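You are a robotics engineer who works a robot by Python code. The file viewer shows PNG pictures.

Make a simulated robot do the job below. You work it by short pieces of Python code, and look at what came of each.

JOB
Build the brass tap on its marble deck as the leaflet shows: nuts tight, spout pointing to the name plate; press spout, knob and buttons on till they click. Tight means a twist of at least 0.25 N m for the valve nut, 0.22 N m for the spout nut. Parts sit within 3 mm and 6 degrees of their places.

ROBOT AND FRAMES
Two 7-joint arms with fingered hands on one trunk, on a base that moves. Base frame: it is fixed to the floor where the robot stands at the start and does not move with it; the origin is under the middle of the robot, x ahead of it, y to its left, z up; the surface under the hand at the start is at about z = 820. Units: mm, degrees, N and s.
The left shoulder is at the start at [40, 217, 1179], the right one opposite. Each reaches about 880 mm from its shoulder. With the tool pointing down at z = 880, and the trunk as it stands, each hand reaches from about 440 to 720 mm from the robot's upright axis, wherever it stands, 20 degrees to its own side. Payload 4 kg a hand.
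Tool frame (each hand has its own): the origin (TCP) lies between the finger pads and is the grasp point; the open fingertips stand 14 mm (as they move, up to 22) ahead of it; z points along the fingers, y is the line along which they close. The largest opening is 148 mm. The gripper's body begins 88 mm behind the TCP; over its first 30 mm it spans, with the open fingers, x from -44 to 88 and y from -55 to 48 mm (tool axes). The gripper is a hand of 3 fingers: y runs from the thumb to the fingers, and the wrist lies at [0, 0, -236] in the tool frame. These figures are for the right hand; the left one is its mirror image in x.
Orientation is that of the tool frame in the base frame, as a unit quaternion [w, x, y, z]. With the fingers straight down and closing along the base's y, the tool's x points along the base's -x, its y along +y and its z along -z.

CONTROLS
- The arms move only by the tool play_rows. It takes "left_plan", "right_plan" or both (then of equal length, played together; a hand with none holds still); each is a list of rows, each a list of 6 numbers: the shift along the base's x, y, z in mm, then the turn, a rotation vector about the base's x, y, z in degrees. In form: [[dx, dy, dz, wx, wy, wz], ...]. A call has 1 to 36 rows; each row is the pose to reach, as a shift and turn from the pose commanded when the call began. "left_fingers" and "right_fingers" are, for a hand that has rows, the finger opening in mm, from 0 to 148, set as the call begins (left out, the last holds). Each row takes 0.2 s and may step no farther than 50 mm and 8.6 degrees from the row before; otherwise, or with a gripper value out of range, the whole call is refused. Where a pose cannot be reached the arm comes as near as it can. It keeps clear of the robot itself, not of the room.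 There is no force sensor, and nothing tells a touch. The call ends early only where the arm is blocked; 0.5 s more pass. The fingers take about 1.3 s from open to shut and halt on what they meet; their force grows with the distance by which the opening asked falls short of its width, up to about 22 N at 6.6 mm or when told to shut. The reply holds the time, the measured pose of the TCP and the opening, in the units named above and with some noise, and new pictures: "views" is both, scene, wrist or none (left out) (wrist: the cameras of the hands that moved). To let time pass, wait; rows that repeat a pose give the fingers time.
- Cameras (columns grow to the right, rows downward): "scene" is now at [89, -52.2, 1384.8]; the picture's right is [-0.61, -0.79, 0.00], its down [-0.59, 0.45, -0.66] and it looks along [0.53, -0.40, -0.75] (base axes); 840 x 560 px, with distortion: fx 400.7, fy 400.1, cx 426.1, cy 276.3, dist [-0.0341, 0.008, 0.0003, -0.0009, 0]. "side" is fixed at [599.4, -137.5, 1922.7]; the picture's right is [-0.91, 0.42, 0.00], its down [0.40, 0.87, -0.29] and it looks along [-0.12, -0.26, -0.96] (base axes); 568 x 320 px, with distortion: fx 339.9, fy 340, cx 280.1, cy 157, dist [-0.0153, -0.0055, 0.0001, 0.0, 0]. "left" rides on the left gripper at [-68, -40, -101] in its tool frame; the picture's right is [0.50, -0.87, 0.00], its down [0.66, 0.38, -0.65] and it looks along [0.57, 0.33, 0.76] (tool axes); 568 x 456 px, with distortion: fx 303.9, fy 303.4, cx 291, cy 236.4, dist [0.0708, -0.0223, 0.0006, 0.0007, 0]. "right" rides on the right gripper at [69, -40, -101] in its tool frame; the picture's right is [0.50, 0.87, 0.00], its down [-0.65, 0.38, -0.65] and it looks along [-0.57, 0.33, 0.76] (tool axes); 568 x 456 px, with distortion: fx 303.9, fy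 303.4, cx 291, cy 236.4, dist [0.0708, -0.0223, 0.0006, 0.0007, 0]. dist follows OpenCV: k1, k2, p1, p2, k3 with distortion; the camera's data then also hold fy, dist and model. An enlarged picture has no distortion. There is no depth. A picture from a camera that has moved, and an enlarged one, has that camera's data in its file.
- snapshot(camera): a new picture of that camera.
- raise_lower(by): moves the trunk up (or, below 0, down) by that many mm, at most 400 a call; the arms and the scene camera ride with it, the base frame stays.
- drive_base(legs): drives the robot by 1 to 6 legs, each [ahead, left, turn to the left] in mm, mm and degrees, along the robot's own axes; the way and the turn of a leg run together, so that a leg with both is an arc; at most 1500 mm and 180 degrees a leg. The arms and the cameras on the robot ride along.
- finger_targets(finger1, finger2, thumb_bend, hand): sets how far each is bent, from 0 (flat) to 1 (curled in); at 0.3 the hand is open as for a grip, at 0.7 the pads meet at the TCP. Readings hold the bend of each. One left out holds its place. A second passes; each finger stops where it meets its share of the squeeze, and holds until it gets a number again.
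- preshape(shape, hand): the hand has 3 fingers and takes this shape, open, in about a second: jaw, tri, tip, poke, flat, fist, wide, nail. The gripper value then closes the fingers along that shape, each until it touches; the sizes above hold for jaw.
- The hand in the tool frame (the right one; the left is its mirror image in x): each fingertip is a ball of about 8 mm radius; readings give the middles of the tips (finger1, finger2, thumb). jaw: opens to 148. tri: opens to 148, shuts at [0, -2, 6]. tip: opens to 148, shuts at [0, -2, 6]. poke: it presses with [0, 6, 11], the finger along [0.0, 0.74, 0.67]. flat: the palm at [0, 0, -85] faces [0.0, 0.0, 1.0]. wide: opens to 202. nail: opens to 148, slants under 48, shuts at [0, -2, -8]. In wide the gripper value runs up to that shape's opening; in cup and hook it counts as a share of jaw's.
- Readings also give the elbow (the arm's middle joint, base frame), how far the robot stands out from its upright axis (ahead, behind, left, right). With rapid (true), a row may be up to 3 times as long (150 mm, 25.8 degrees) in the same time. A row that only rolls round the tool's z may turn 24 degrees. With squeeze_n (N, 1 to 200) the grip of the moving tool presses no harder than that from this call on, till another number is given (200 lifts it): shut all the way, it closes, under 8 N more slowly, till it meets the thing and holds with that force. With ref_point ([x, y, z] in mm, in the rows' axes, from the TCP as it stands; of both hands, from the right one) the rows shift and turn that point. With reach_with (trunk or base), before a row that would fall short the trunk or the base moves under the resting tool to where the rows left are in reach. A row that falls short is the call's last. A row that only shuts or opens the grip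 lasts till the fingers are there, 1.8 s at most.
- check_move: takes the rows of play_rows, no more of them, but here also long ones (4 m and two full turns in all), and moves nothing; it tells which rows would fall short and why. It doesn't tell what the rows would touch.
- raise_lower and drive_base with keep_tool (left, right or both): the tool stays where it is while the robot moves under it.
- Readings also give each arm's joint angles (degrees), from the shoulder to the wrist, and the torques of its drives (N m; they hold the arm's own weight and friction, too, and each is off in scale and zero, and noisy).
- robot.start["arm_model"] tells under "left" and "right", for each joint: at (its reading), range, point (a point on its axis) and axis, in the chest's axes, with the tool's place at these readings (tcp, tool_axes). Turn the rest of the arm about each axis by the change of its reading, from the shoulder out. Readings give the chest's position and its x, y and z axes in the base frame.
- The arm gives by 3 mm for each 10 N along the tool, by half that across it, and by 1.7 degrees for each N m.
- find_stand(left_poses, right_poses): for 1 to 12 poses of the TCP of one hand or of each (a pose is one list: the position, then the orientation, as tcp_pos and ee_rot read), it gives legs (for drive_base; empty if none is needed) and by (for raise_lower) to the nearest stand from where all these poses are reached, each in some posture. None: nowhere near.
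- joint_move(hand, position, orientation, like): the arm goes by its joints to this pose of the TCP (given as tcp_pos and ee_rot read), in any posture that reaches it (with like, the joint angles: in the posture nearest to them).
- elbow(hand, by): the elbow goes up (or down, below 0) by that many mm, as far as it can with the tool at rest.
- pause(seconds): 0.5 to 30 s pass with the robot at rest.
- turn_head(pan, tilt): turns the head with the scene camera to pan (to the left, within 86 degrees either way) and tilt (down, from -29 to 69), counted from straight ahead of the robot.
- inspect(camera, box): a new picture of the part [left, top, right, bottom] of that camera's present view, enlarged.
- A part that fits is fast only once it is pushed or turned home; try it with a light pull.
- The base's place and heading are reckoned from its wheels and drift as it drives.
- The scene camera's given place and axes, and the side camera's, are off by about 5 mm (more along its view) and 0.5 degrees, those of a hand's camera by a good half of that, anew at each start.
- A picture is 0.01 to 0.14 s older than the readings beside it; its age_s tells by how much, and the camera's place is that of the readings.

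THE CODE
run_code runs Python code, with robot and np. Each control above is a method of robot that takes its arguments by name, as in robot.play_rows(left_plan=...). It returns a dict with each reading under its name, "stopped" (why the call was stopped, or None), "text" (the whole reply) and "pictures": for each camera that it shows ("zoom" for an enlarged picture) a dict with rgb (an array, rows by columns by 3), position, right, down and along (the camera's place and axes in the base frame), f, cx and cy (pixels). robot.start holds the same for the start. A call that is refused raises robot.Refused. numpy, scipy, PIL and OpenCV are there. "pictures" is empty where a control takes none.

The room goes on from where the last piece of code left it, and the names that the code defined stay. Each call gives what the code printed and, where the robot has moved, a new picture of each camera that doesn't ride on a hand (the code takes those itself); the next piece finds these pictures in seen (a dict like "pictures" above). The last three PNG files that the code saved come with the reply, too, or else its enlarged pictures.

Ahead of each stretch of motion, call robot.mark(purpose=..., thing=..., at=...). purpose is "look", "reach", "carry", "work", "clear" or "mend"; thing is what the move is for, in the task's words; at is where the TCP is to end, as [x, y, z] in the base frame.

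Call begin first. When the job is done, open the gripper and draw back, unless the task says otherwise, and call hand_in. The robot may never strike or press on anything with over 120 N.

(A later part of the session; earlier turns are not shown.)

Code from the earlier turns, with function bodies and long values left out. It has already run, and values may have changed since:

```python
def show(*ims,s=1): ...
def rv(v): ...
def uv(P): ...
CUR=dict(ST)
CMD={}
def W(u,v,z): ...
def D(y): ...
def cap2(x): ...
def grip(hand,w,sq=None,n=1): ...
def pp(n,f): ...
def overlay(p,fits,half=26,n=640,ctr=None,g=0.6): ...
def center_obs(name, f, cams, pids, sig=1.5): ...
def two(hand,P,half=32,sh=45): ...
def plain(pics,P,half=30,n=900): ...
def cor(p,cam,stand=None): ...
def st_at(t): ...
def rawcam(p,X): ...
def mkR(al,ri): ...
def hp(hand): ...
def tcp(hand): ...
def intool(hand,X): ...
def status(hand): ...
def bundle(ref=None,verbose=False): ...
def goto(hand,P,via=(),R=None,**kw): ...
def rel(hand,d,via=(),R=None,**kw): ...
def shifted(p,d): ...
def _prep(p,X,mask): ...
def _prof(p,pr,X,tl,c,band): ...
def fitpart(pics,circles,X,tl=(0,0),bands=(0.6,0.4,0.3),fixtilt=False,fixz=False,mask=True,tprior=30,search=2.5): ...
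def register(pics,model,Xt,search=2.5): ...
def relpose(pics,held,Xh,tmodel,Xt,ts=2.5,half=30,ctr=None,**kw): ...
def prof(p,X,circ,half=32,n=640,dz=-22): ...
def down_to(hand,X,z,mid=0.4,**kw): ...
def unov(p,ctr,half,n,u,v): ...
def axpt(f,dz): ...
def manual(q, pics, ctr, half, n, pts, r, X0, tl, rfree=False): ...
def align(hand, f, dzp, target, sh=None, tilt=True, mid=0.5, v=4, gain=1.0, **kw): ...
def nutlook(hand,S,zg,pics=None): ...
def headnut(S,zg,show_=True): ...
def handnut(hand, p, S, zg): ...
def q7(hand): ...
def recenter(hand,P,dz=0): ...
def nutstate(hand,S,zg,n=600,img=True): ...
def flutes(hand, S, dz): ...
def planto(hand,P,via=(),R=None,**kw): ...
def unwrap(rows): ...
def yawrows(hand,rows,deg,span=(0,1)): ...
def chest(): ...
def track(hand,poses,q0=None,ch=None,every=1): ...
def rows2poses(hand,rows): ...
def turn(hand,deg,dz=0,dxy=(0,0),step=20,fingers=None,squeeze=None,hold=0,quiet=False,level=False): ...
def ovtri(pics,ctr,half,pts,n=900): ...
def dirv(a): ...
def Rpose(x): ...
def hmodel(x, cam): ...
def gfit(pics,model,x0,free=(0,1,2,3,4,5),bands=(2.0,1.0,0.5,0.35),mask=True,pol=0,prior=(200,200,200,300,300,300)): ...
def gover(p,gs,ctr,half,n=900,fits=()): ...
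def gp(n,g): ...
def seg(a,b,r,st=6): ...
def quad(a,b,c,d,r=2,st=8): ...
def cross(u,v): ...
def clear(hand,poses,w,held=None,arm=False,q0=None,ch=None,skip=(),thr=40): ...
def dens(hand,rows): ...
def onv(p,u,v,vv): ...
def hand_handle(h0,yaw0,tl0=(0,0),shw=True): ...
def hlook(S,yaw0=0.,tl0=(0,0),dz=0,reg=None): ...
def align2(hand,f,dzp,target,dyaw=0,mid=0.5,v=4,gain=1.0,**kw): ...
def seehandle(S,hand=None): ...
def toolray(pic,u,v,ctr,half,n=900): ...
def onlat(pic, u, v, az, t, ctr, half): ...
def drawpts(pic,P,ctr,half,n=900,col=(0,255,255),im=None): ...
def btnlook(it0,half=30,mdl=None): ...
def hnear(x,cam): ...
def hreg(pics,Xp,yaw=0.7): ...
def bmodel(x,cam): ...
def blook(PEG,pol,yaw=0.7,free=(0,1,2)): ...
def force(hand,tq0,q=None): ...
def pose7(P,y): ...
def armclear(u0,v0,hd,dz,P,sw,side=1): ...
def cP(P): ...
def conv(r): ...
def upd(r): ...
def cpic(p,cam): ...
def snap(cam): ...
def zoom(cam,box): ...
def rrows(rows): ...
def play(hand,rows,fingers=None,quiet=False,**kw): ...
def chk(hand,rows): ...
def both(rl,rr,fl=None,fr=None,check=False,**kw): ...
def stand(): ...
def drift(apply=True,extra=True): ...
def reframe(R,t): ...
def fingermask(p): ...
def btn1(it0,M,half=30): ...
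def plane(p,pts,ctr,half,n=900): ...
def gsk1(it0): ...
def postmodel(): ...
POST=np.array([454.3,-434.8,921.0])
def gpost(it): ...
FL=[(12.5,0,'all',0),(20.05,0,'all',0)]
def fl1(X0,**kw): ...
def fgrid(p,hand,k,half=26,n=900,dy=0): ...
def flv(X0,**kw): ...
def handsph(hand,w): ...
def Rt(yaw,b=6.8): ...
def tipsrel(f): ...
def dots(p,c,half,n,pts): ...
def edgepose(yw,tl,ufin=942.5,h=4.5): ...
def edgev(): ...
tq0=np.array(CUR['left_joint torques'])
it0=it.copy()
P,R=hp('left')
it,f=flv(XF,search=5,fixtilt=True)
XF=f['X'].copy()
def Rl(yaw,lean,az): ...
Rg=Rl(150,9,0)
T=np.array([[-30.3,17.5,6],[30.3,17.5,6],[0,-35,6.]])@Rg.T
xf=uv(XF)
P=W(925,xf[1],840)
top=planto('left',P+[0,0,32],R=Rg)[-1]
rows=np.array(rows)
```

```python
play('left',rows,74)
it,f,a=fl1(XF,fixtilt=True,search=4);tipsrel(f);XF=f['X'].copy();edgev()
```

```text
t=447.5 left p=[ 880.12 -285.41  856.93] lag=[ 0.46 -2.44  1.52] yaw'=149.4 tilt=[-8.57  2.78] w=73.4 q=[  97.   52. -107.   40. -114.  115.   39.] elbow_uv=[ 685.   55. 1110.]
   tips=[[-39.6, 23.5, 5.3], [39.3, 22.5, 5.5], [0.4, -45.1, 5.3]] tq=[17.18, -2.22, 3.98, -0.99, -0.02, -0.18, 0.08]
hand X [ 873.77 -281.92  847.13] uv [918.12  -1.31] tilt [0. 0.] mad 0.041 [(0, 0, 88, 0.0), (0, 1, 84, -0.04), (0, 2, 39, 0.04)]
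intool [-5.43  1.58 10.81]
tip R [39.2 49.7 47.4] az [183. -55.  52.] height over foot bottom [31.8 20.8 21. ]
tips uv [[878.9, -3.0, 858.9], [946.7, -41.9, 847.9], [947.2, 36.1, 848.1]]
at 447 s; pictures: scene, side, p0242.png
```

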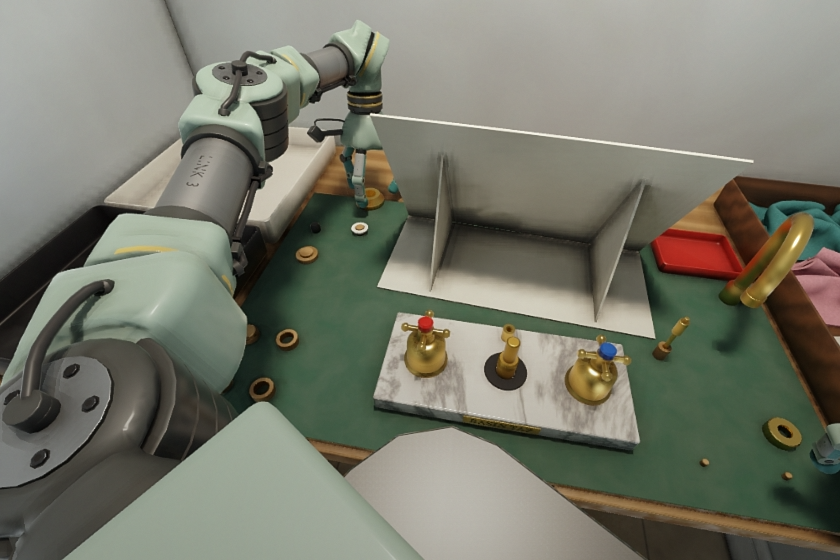

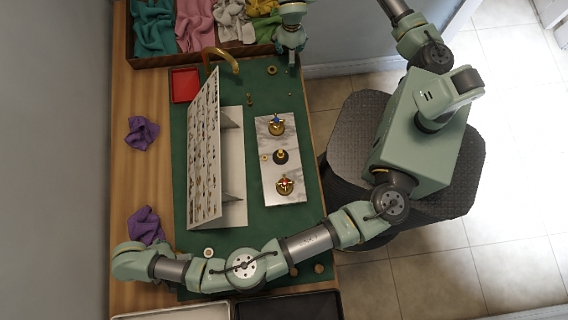

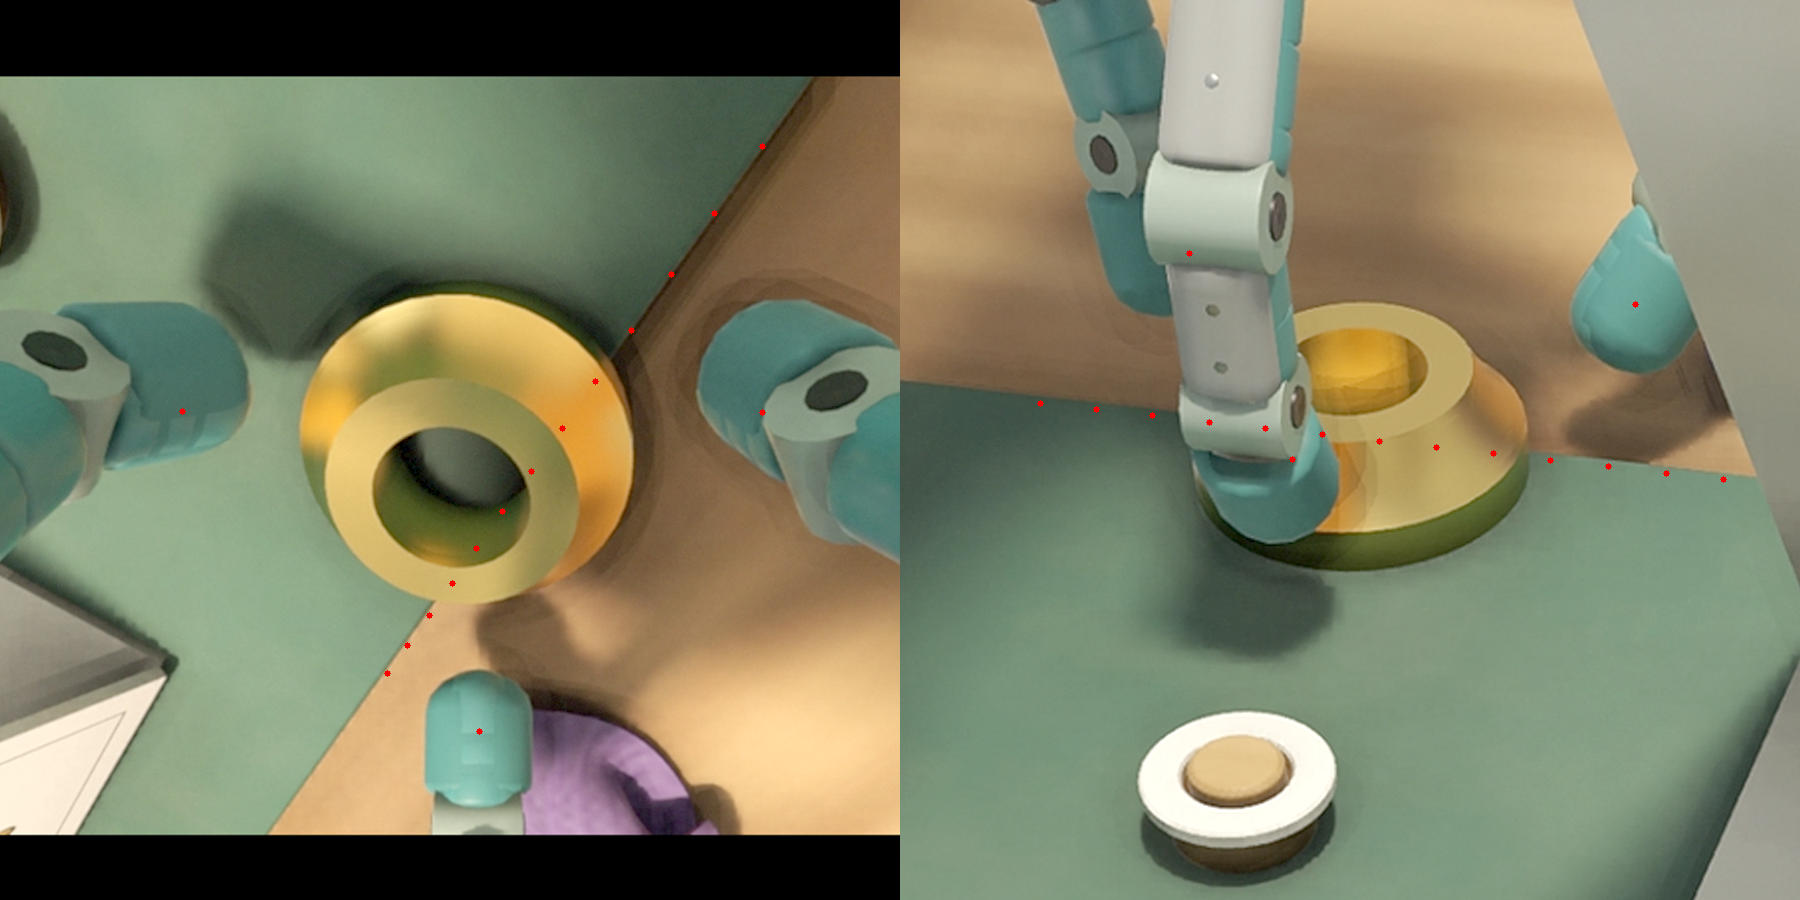

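```python
tq0=np.array(CUR['left_joint torques']);s=W(-0.5,1.3,0)
play('left',[[s[0]*k,s[1]*k,-z,0,0,0] for k,z in ((0.5,3),(1,8),(1,13),(1,16),(1,17.8))])
print('F',force('left',tq0))
it,f,a=fl1(f['X'],fixtilt=True);tipsrel(f)
grip('left',0,14,n=2);print('F',force('left',tq0))
P,R=hp('left');it,f=flv(np.r_[(P+W(-1.5,0,0))[:2],847],search=4,bands=(1.5,0.8,0.5));tipsrel(f)
```

```text
t=448.9 left p=[ 879.9  -283.39  840.17] lag=[-0.46 -3.13  1.12] yaw'=149.6 tilt=[-8.48  2.66] w=73.7 q=[  94.   52. -106.   41. -113.  112.   41.] elbow_uv=[ 682.   57. 1098.]
   tips=[[-39.6, 23.5, 5.3], [39.3, 22.5, 5.5], [0.4, -45.1, 5.3]] tq=[16.01, -0.86, 3.95, -0.58, -0.03, -0.14, 0.09]
F [ 0.49 -0.32  1.48]
hand X [ 874.51 -280.69  847.7 ] uv [918.45   0.08] tilt [0. 0.] mad 0.039 [(0, 0, 85, 0.04), (0, 1, 87, -0.04), (0, 2, 35, 0.04)]
intool [-6.56  2.75 -6.52]
tip R [40.4 48.6 47. ] az [182. -56.  54.] height over foot bottom [14.4  3.5  3.6]
t=449.9 left p=[ 879.73 -282.91  839.64] lag=[-0.56 -2.63  0.62] yaw'=149.6 tilt=[-8.52  2.76] w=53.8 q=[  94.   52. -106.   41. -113.  113.   41.] elbow_uv=[ 682.   60. 1100.]
   tips=[[-33.2, 18.6, 5.9], [31.1, 17.8, 5.5], [0.6, -33.2, 6.0]] tq=[16.65, -1.95, 4.15, -0.93, 0.0, -0.14, 0.07]
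F [ 0.22 -0.01  0.35]
hand X [ 874.58 -280.63  847.77] uv [918.5    0.16] tilt [-0.35 -0.17] mad 0.034 [(0, 0, 84, 0.01), (0, 1, 89, 0.0), (0, 2, 31, -0.03)]
intool [-6.18  2.9  -7.16]
tip R [32.9 38.8 35.2] az [180. -55.  52.] height over foot bottom [12.   3.6  3.3]
at 450 s; pictures: scene, side, p0243.png
```

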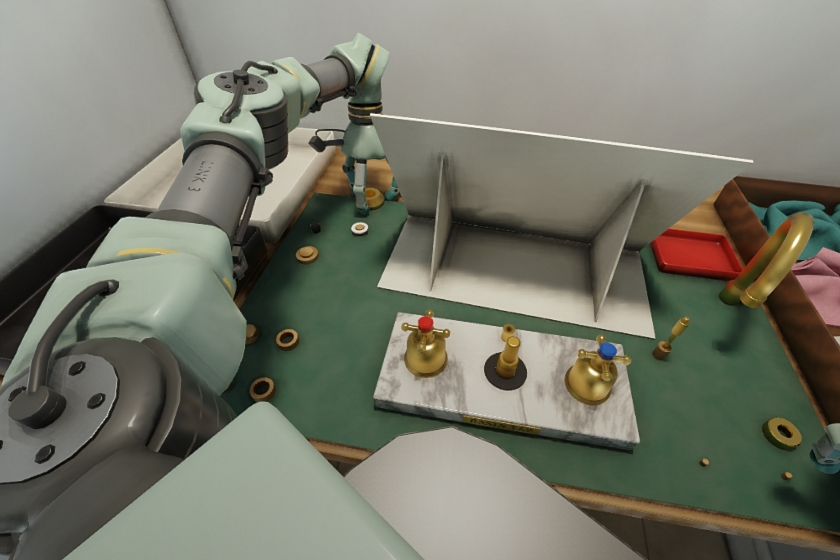

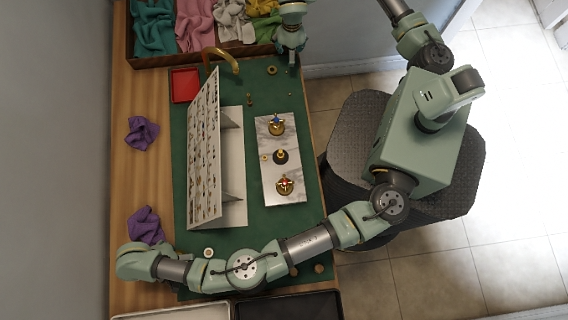

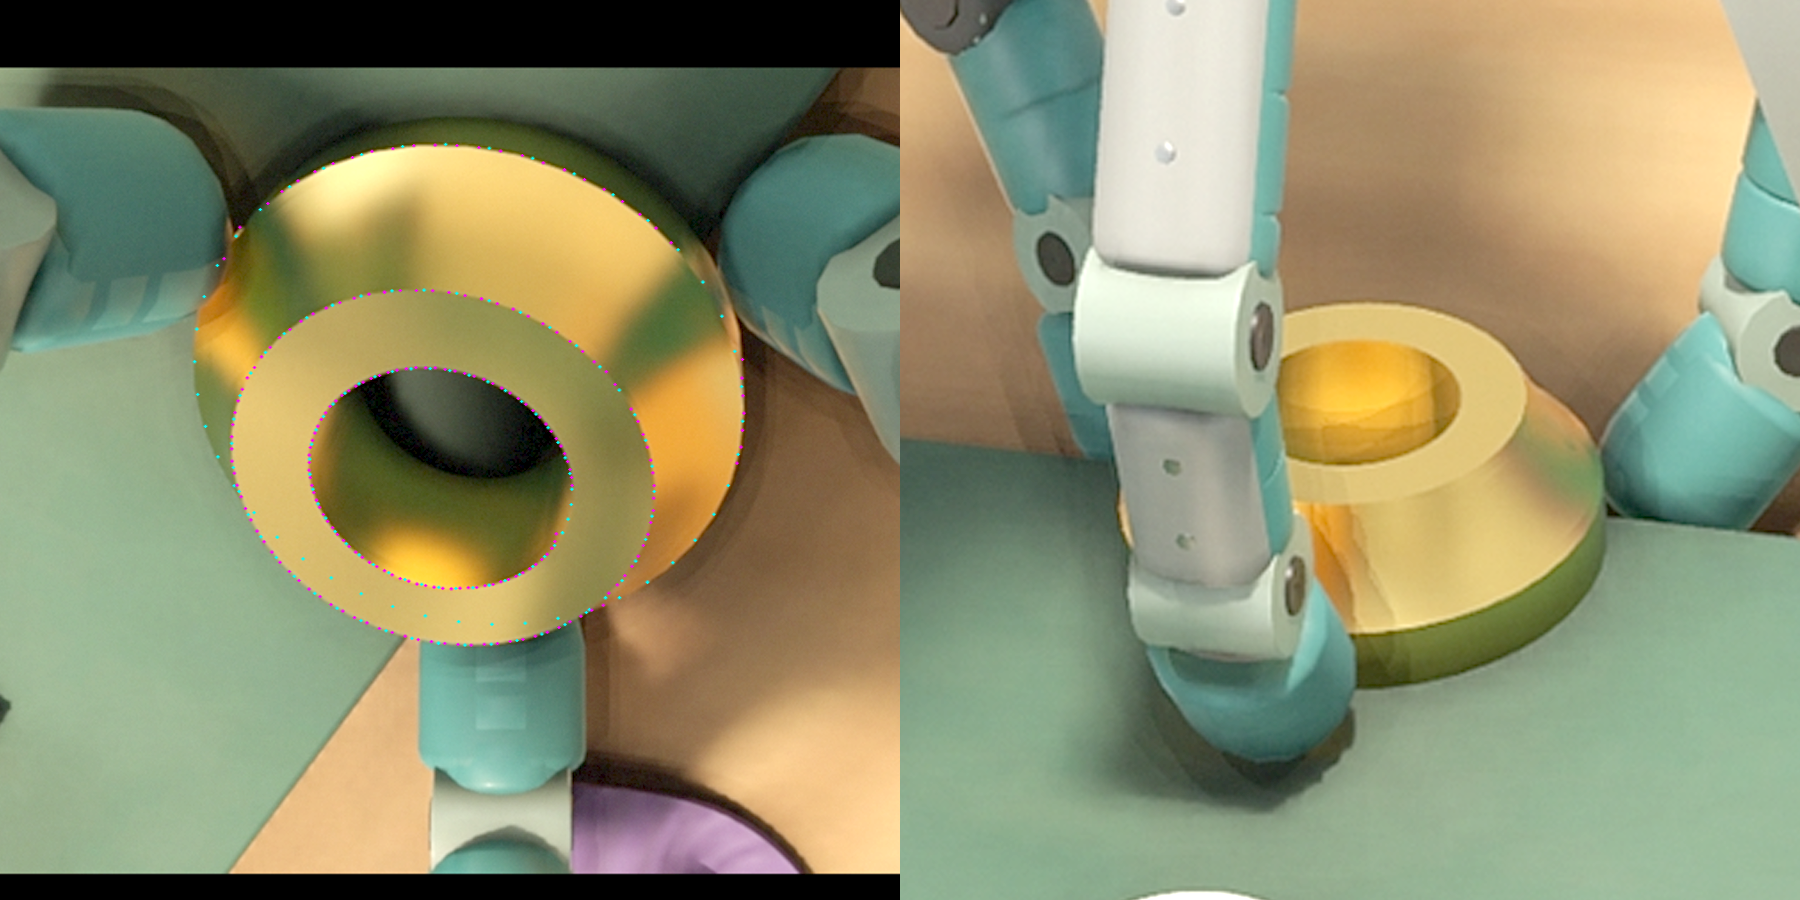

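```python
s=W(4.2,-0.8,0)
play('left',[[s[0]*k,s[1]*k,0,0,0,0] for k in (0.35,0.7,1,1,1)],0,squeeze_n=15);print('F',force('left',tq0))
P,R=hp('left');it,f=flv(np.r_[(P+W(-5,0,0))[:2],847.5],search=4,bands=(1.5,0.8,0.5));tipsrel(f)
```

```text
t=451.2 left p=[ 884.16 -284.61  839.26] lag=[-0.12 -2.29  1.12] yaw'=149.5 tilt=[-8.66  2.83] w=49.8 q=[  94.   50. -106.   37. -112.  113.   39.] elbow_uv=[ 686.   51. 1095.]
   tips=[[-32.0, 19.1, 5.0], [27.2, 15.6, 4.9], [-0.7, -28.9, 5.5]] tq=[17.47, -1.66, 3.91, -1.23, -0.01, -0.23, 0.06]
F [-0.2   0.06 -0.24]
hand X [ 877.28 -282.62  847.69] uv [921.68  -0.91] tilt [-0.33 -0.18] mad 0.036 [(0, 0, 85, 0.01), (0, 1, 84, 0.0), (0, 2, 36, 0.01)]
intool [-7.17  4.41 -7.19]
tip R [30.4 34.7 32.5] az [180. -51.  52.] height over foot bottom [12.6  4.2  3.9]
at 451 s; pictures: scene, side, p0244.png
```

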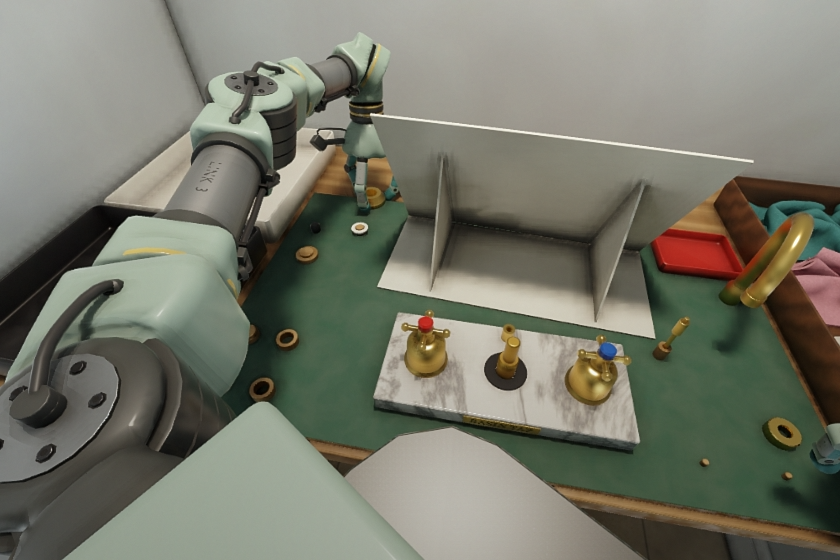

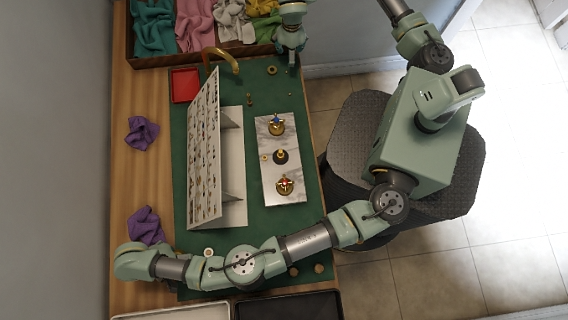

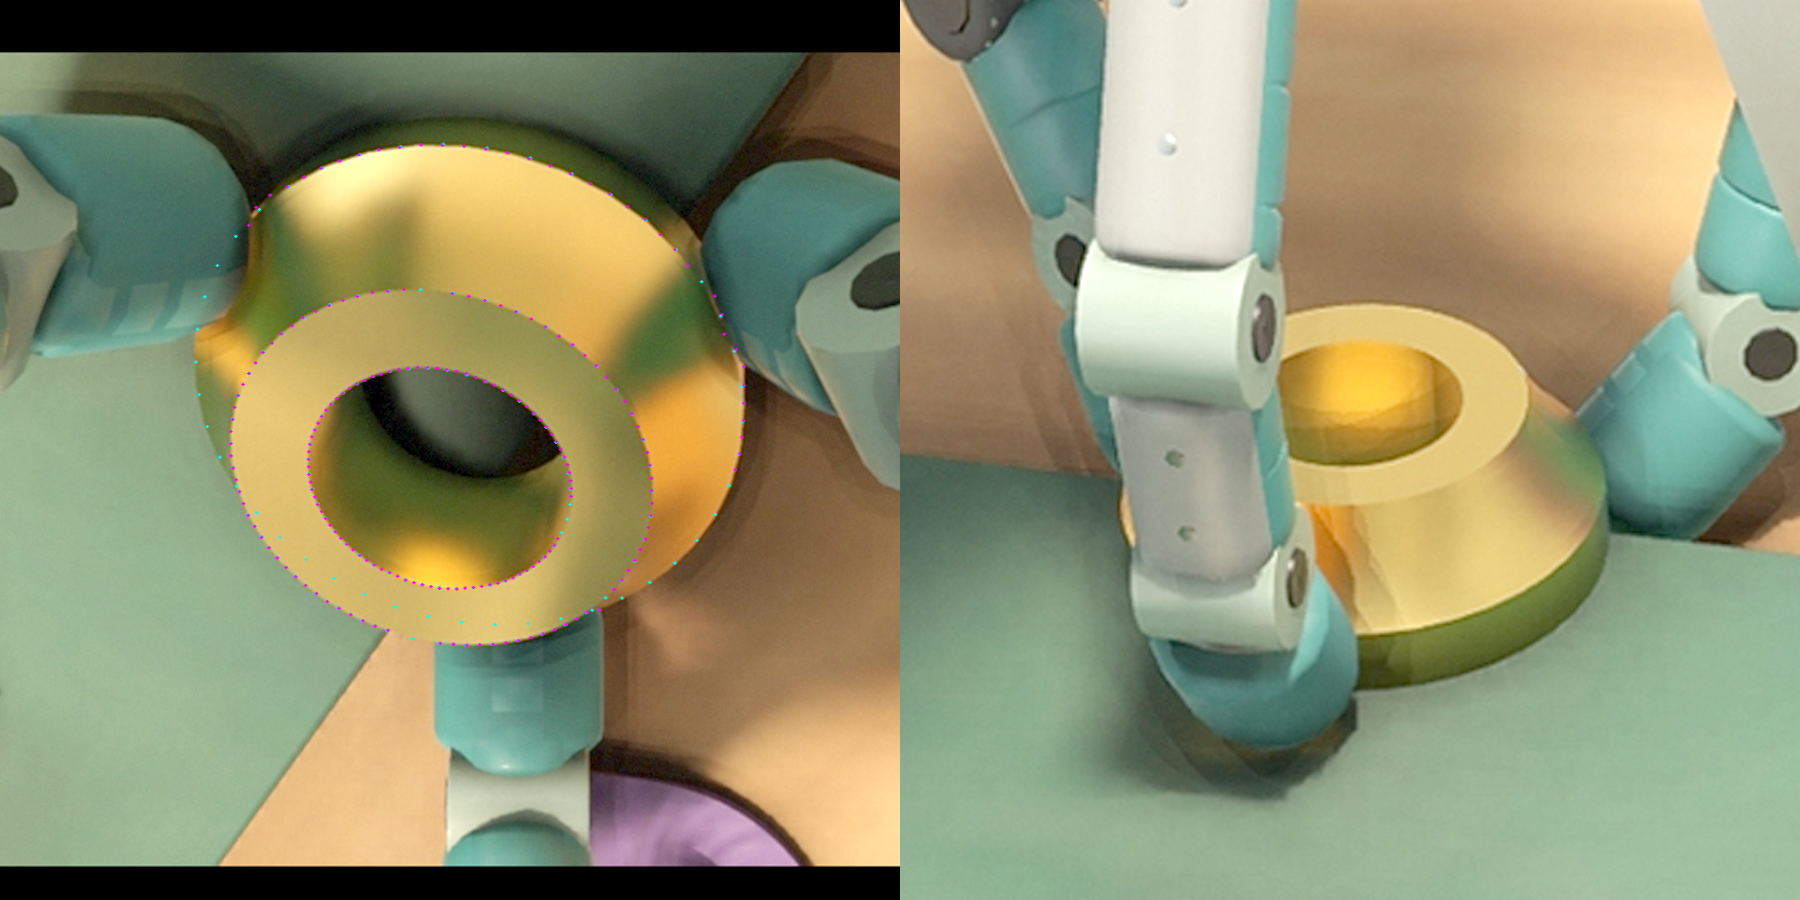

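```python
it0=it.copy()
play('left',[[0,0,z,0,0,0] for z in (1,2.3,3.6,5,6.5,8,9.5)])
print('F',force('left',tq0),CUR['left_bend'])
P,R=hp('left');it,f=flv(P+R@it0-[0,0,2],search=5,bands=(2,1.2,0.6,0.4));tipsrel(f)
```

```text
t=453.3 left p=[ 884.82 -285.45  848.26] lag=[ 1.38 -2.29  1.12] yaw'=149.5 tilt=[-8.56  2.76] w=49.4 q=[  95.   50. -107.   37. -113.  114.   38.] elbow_uv=[ 690.   51. 1104.]
   tips=[[-32.1, 17.4, 5.0], [27.2, 15.6, 4.9], [-0.7, -28.9, 5.5]] tq=[18.38, -1.94, 4.38, -0.96, 0.02, -0.08, 0.08]
F [ 0.17 -0.07 -2.49] [0.55, 0.58, 0.58]
hand X [ 876.26 -282.85  855.04] uv [920.78  -1.44] tilt [-4.94  1.37] mad 0.027 [(0, 0, 90, 0.03), (0, 1, 87, -0.02), (0, 2, 33, -0.06)]
intool [-8.48  5.11 -5.3 ]
tip R [27.9 35.9 33.6] az [177. -49.  49.] height over foot bottom [14.   5.9  5.6]
at 453 s; pictures: scene, side, p0245.png
```

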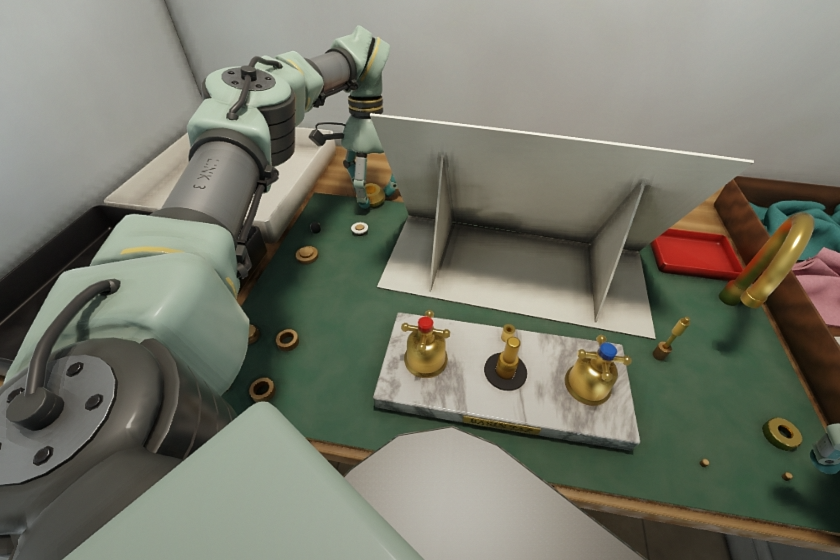

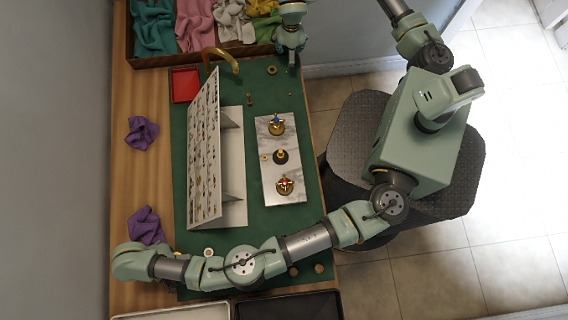

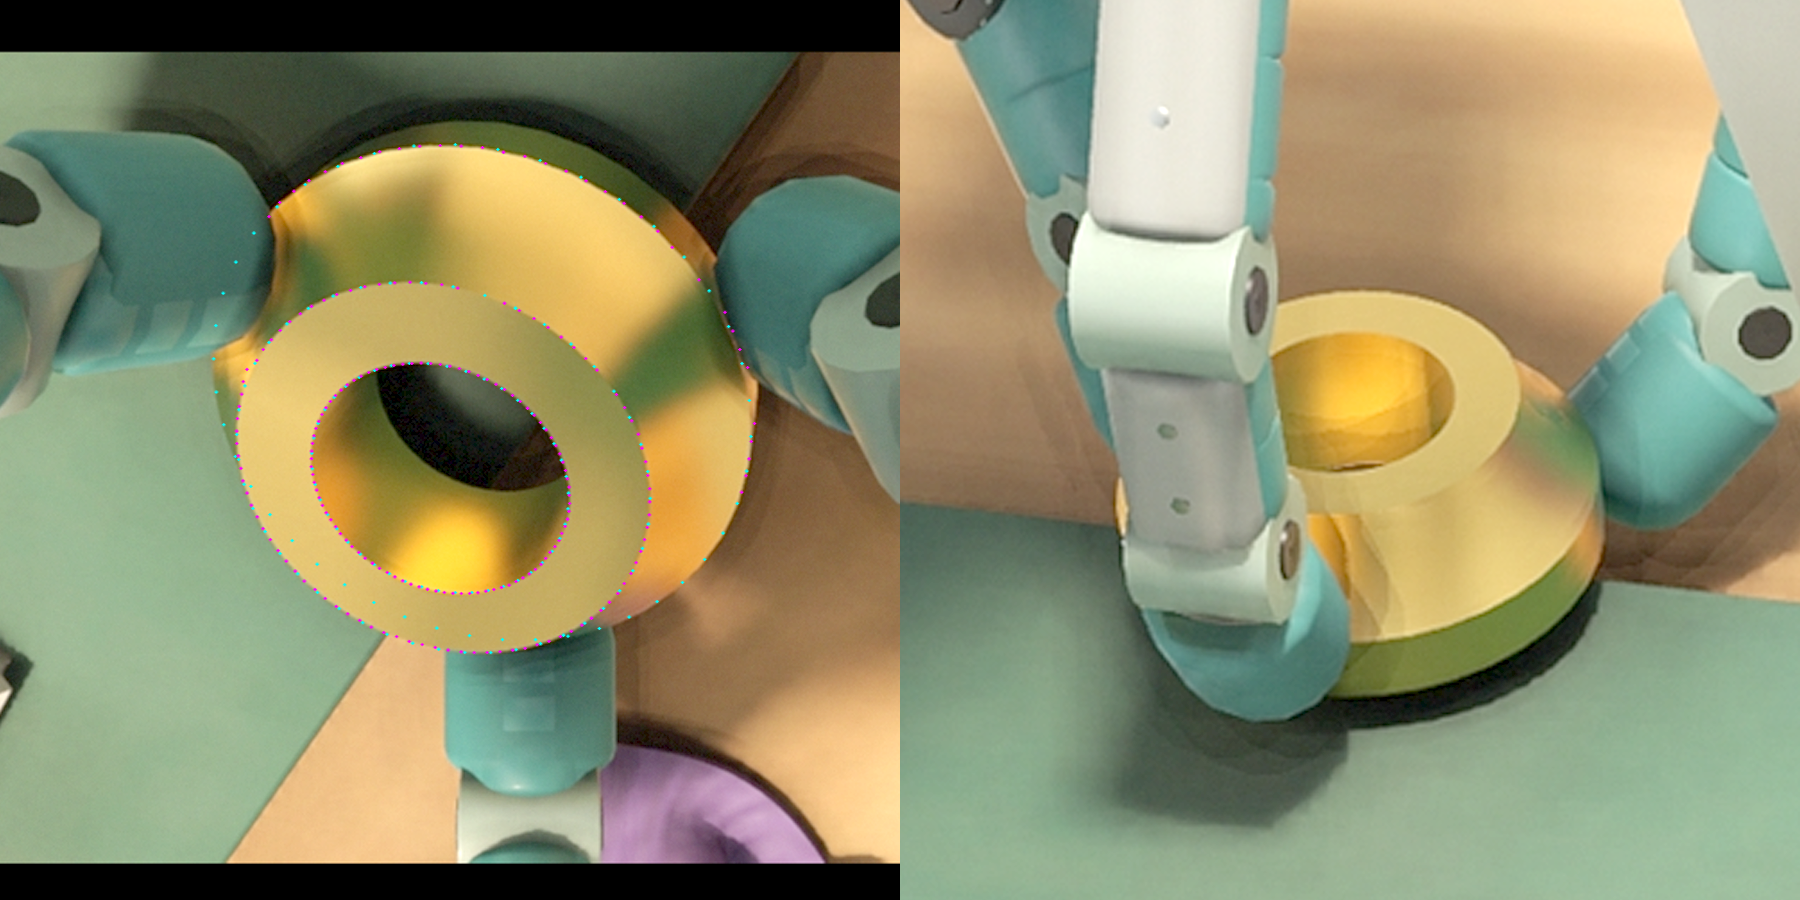

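```python
it0=it.copy();P,R=hp('left');ax0=R.T@np.r_[np.tan(np.radians(f['tl'])),1];ax0/=np.linalg.norm(ax0);print('axis in tool',ax0)
robot.mark(purpose='carry',thing='brass flange',at=[float(POST[0]),float(POST[1]),875.])
rows=planto('left',W(770,42,880),via=[tcp('left')+W(-4,4,14),W(895,34,876)],v=11,blend=18)
b=clear('left',rows2poses('left',rows),50,arm=True,thr=40);print(len(rows))
play('left',rows)
def flh(it0,ax0,**kw):
    P,R=hp('left');a_=R@ax0;tl=np.degrees(np.arctan(a_[:2]/a_[2]));it,f=flv(P+R@it0,tl=tl,**kw)
    ax=R.T@np.r_[np.tan(np.radians(f['tl'])),1];ax/=np.linalg.norm(ax);print('axis in tool',ax.round(3),'change deg %.2f'%np.degrees(np.linalg.norm(ax-ax0)),'shift',(it-it0).round(2));return it,ax,f
it,ax,f=flh(it0,ax0,search=2.5,bands=(1.5,0.8,0.5))
```

```text
axis in tool [-0.21  0.13 -0.97]
{'white': (16.0, 12, [838, 6, 866]), 'knob': (11.8, 14, [817, 73, 866])}
19
t=458.1 left p=[ 744.7  -195.57  879.92] lag=[-0.42 -0.93  1.15] yaw'=149.6 tilt=[-8.47  2.7 ] w=48.8 q=[ 107.   82. -105.   97. -122.  121.   64.] elbow_uv=[ 579.  219. 1102.]
   tips=[[-30.5, 17.2, 4.1], [28.3, 14.4, 4.8], [0.0, -29.9, 5.5]] tq=[9.79, -5.29, 7.28, -0.42, 0.18, -0.1, 0.05]
hand X [ 736.33 -192.92  886.03] uv [760.06  41.41] tilt [-5.58  1.78] mad 0.039 [(0, 0, 85, 0.05), (0, 1, 89, 0.0), (0, 2, 27, -0.04)]
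intool [-8.3   4.85 -4.67]
axis in tool [-0.22  0.13 -0.97] change deg 0.65 shift [ 0.18 -0.26  0.63]
at 458 s; pictures: scene, side, p0246.png
```

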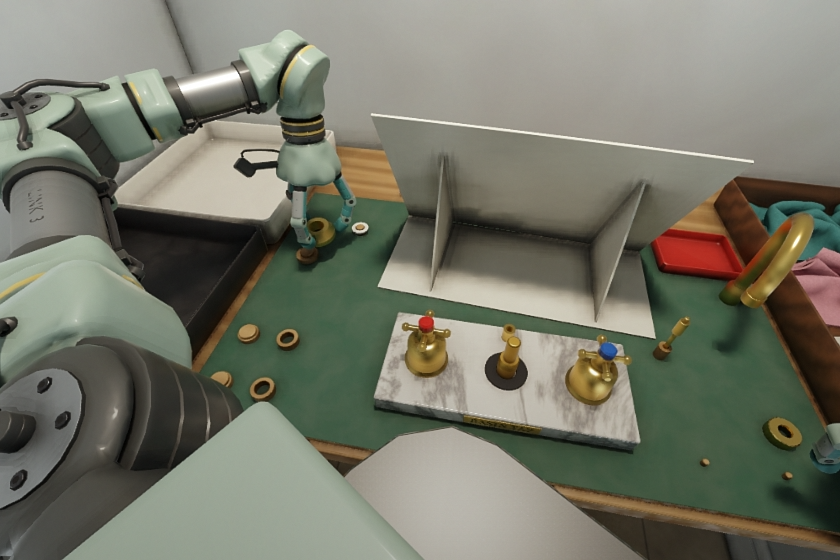

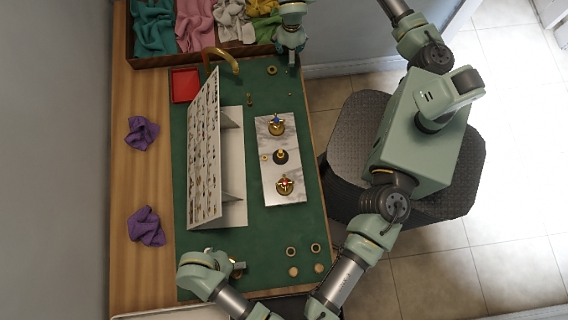

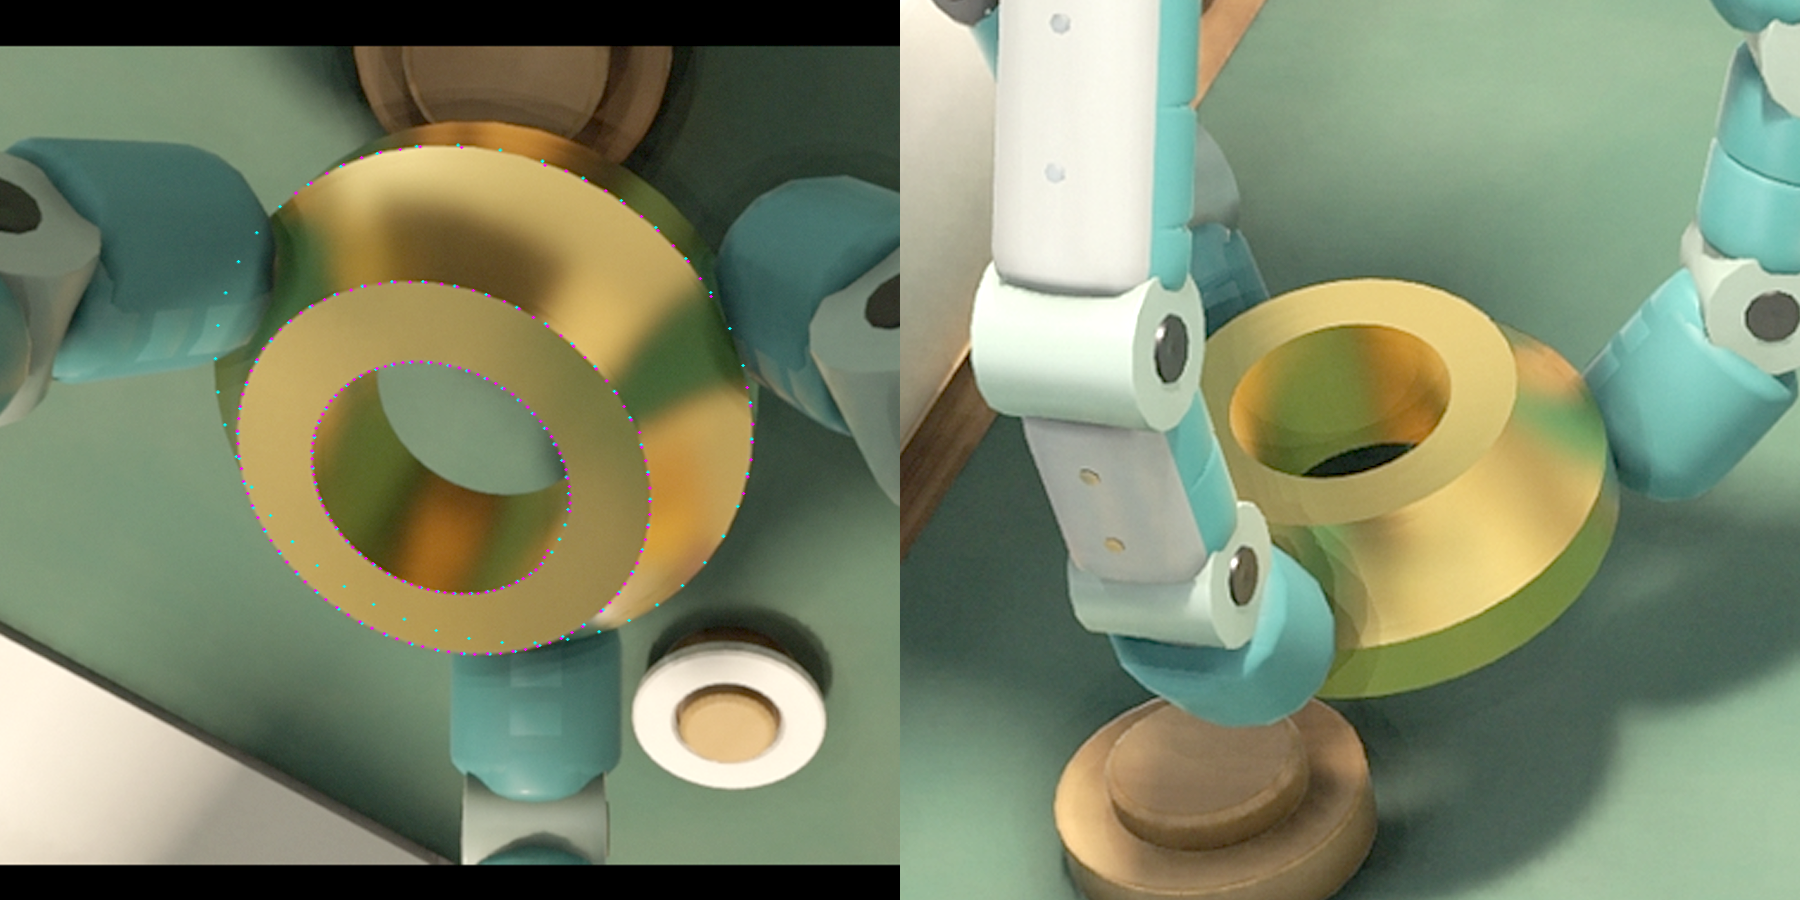

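```python
XH=W(746.3,64.5,839.5)
pics,raw=two('left',XH+[0,0,8],half=55,sh=50)
HM=[(18,-4.2,(0,100),0),(9.9,0,(0,100),0)]
show(np.hstack([overlay(p_,[dict(X=XH,tl=np.zeros(2),circles=[(18,-4.2),(11.3,-1),(11.3,-4.2),(10,0)])],ctr=XH,half=30,n=900) for p_ in pics]))
```

```text
at 458 s; pictures: p0247.png
```

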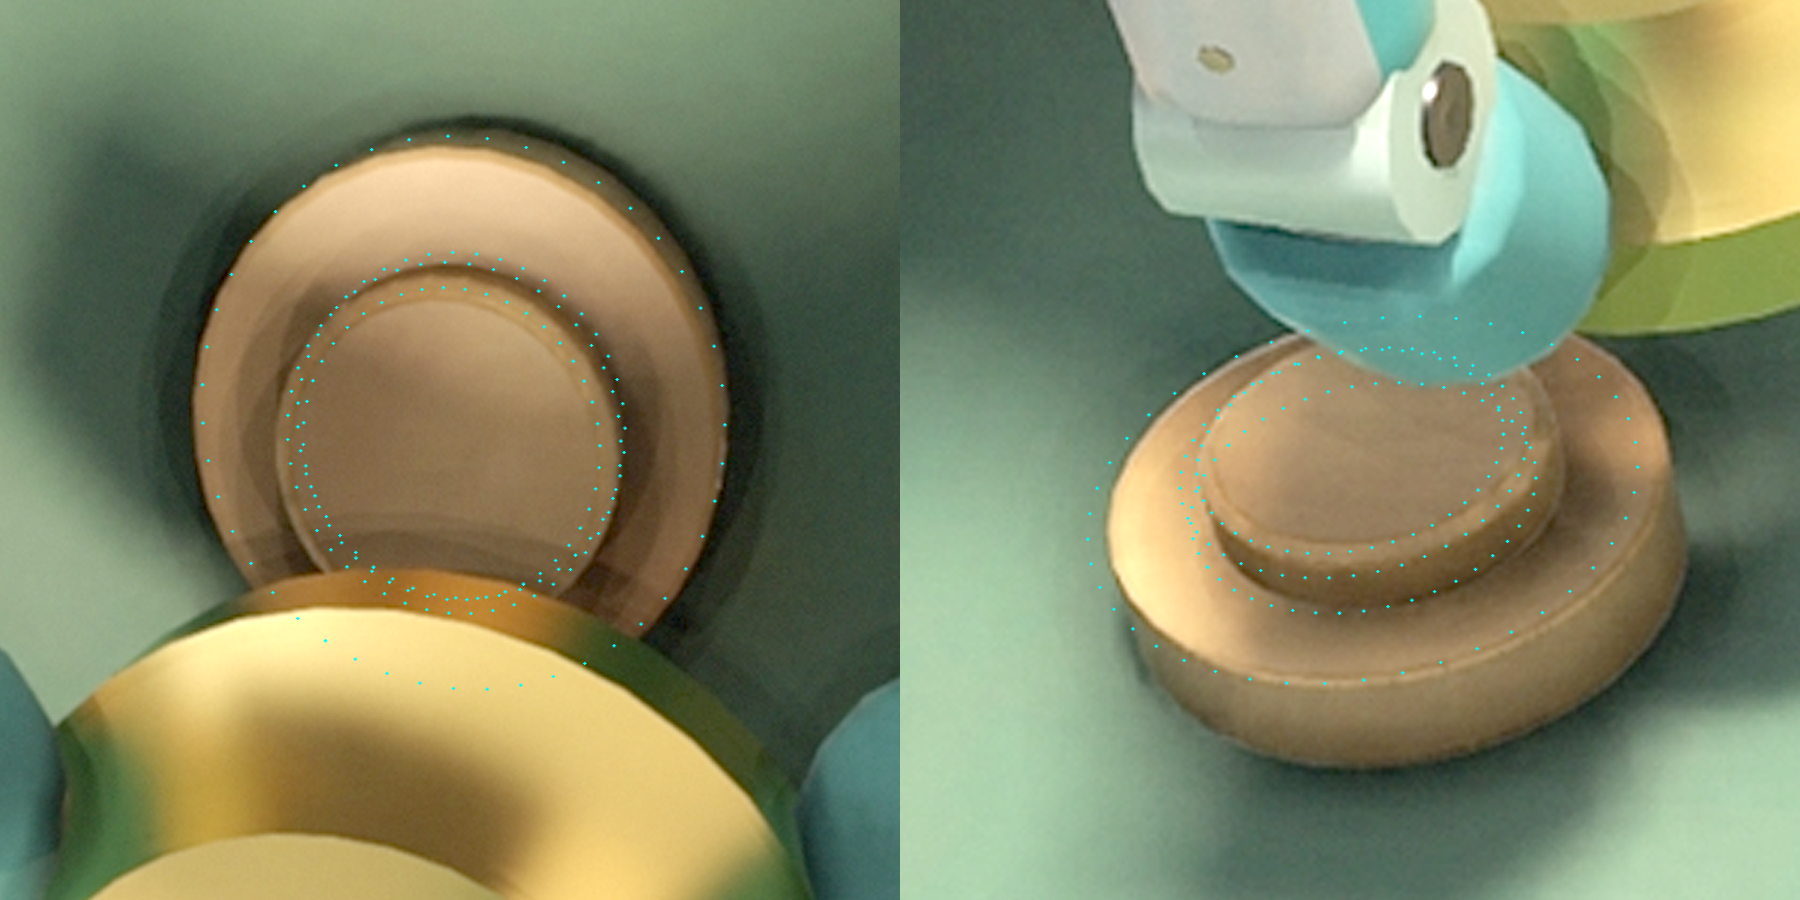

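```python
HM=[(18.1,-4.2,(0,100),(-1.3,0.5,0.3)),(10.7,0,(0,100),0)]
g=fitpart([pics[0]],HM,XH,fixtilt=True,fixz=True,search=2);pp('holder hand',g);g2=fitpart([pics[1]],[(18.1,-4.2,(0,100),0),(10.7,0,(0,100),0)],XH,fixtilt=True,fixz=True,search=3);pp('holder scene',g2)
XH=g['X'].copy();XHs=g2['X'].copy()
P,R=hp('left');a_=R@ax;Rw=rv(np.cross(a_,[0,0,1.]));Rn=Rw@R
Pn=XH+[0,0,20+4.5]-Rn@it
b=clear('left',[(Pn,Rn),(Pn-[0,0,8.5],Rn)],62,arm=True,thr=40)
goto('left',Pn,via=[Pn+[0,0,8]],R=Rw@CMD['left'][1],v=7,w=1.5,blend=6,rspan=(0,0.7))
it,ax,f=flh(it,ax,search=2.5,bands=(1.5,0.8,0.5));print('bottom - boss top',axpt(f,-20)-XH)
pics,raw=two('left',XH+[0,0,8],half=55,sh=50)
f2=fitpart([pics[1]],FL,f['X'],tl=f['tl'],fixtilt=True,fixz=True,search=3);print('scene: bottom - boss top',axpt(f2,-20)-XHs,f2['mad'])
```

```text
holder hand X [ 730.44 -166.79  839.5 ] uv [746.46  64.49] tilt [0. 0.] mad 0.132 [(0, 0, 32, 0.03), (0, 1, 31, 0.05)]
holder scene X [ 729.63 -168.72  839.5 ] uv [746.28  62.4 ] tilt [0. 0.] mad 0.109 [(0, 0, 41, -0.02), (0, 1, 45, 0.12)]
{'blacktray': (28.4, 0, [789, 118, 867]), 'white': (20.1, 1, [786, 13, 852]), 'knob': (26.3, 1, [777, 106, 838])}
t=460.1 left p=[ 738.31 -170.64  856.06] lag=[ 0.1  -1.41  0.58] yaw'=148.8 tilt=[-13.99   4.44] w=48.8 q=[ 105.   83. -107.   93. -121.  122.   59.] elbow_uv=[ 580.  221. 1099.]
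   tips=[[-30.5, 17.2, 4.1], [28.3, 14.4, 4.8], [0.0, -29.9, 5.5]] tq=[9.46, -4.58, 7.04, -0.04, 0.25, 0.02, 0.12]
hand X [ 730.64 -167.95  863.16] uv [747.01  63.45] tilt [ 0.06 -0.06] mad 0.034 [(0, 0, 83, 0.01), (0, 1, 86, -0.0), (0, 2, 33, -0.05)]
intool [-8.45  4.69 -4.78]
axis in tool [-0.22  0.13 -0.97] change deg 0.11 shift [-0.15 -0.15 -0.11]
bottom - boss top [ 0.18 -1.13  3.66]
scene: bottom - boss top [3.97 1.28 3.66] 0.035295217032513974
at 460 s; pictures: scene, side, p0248.png
```

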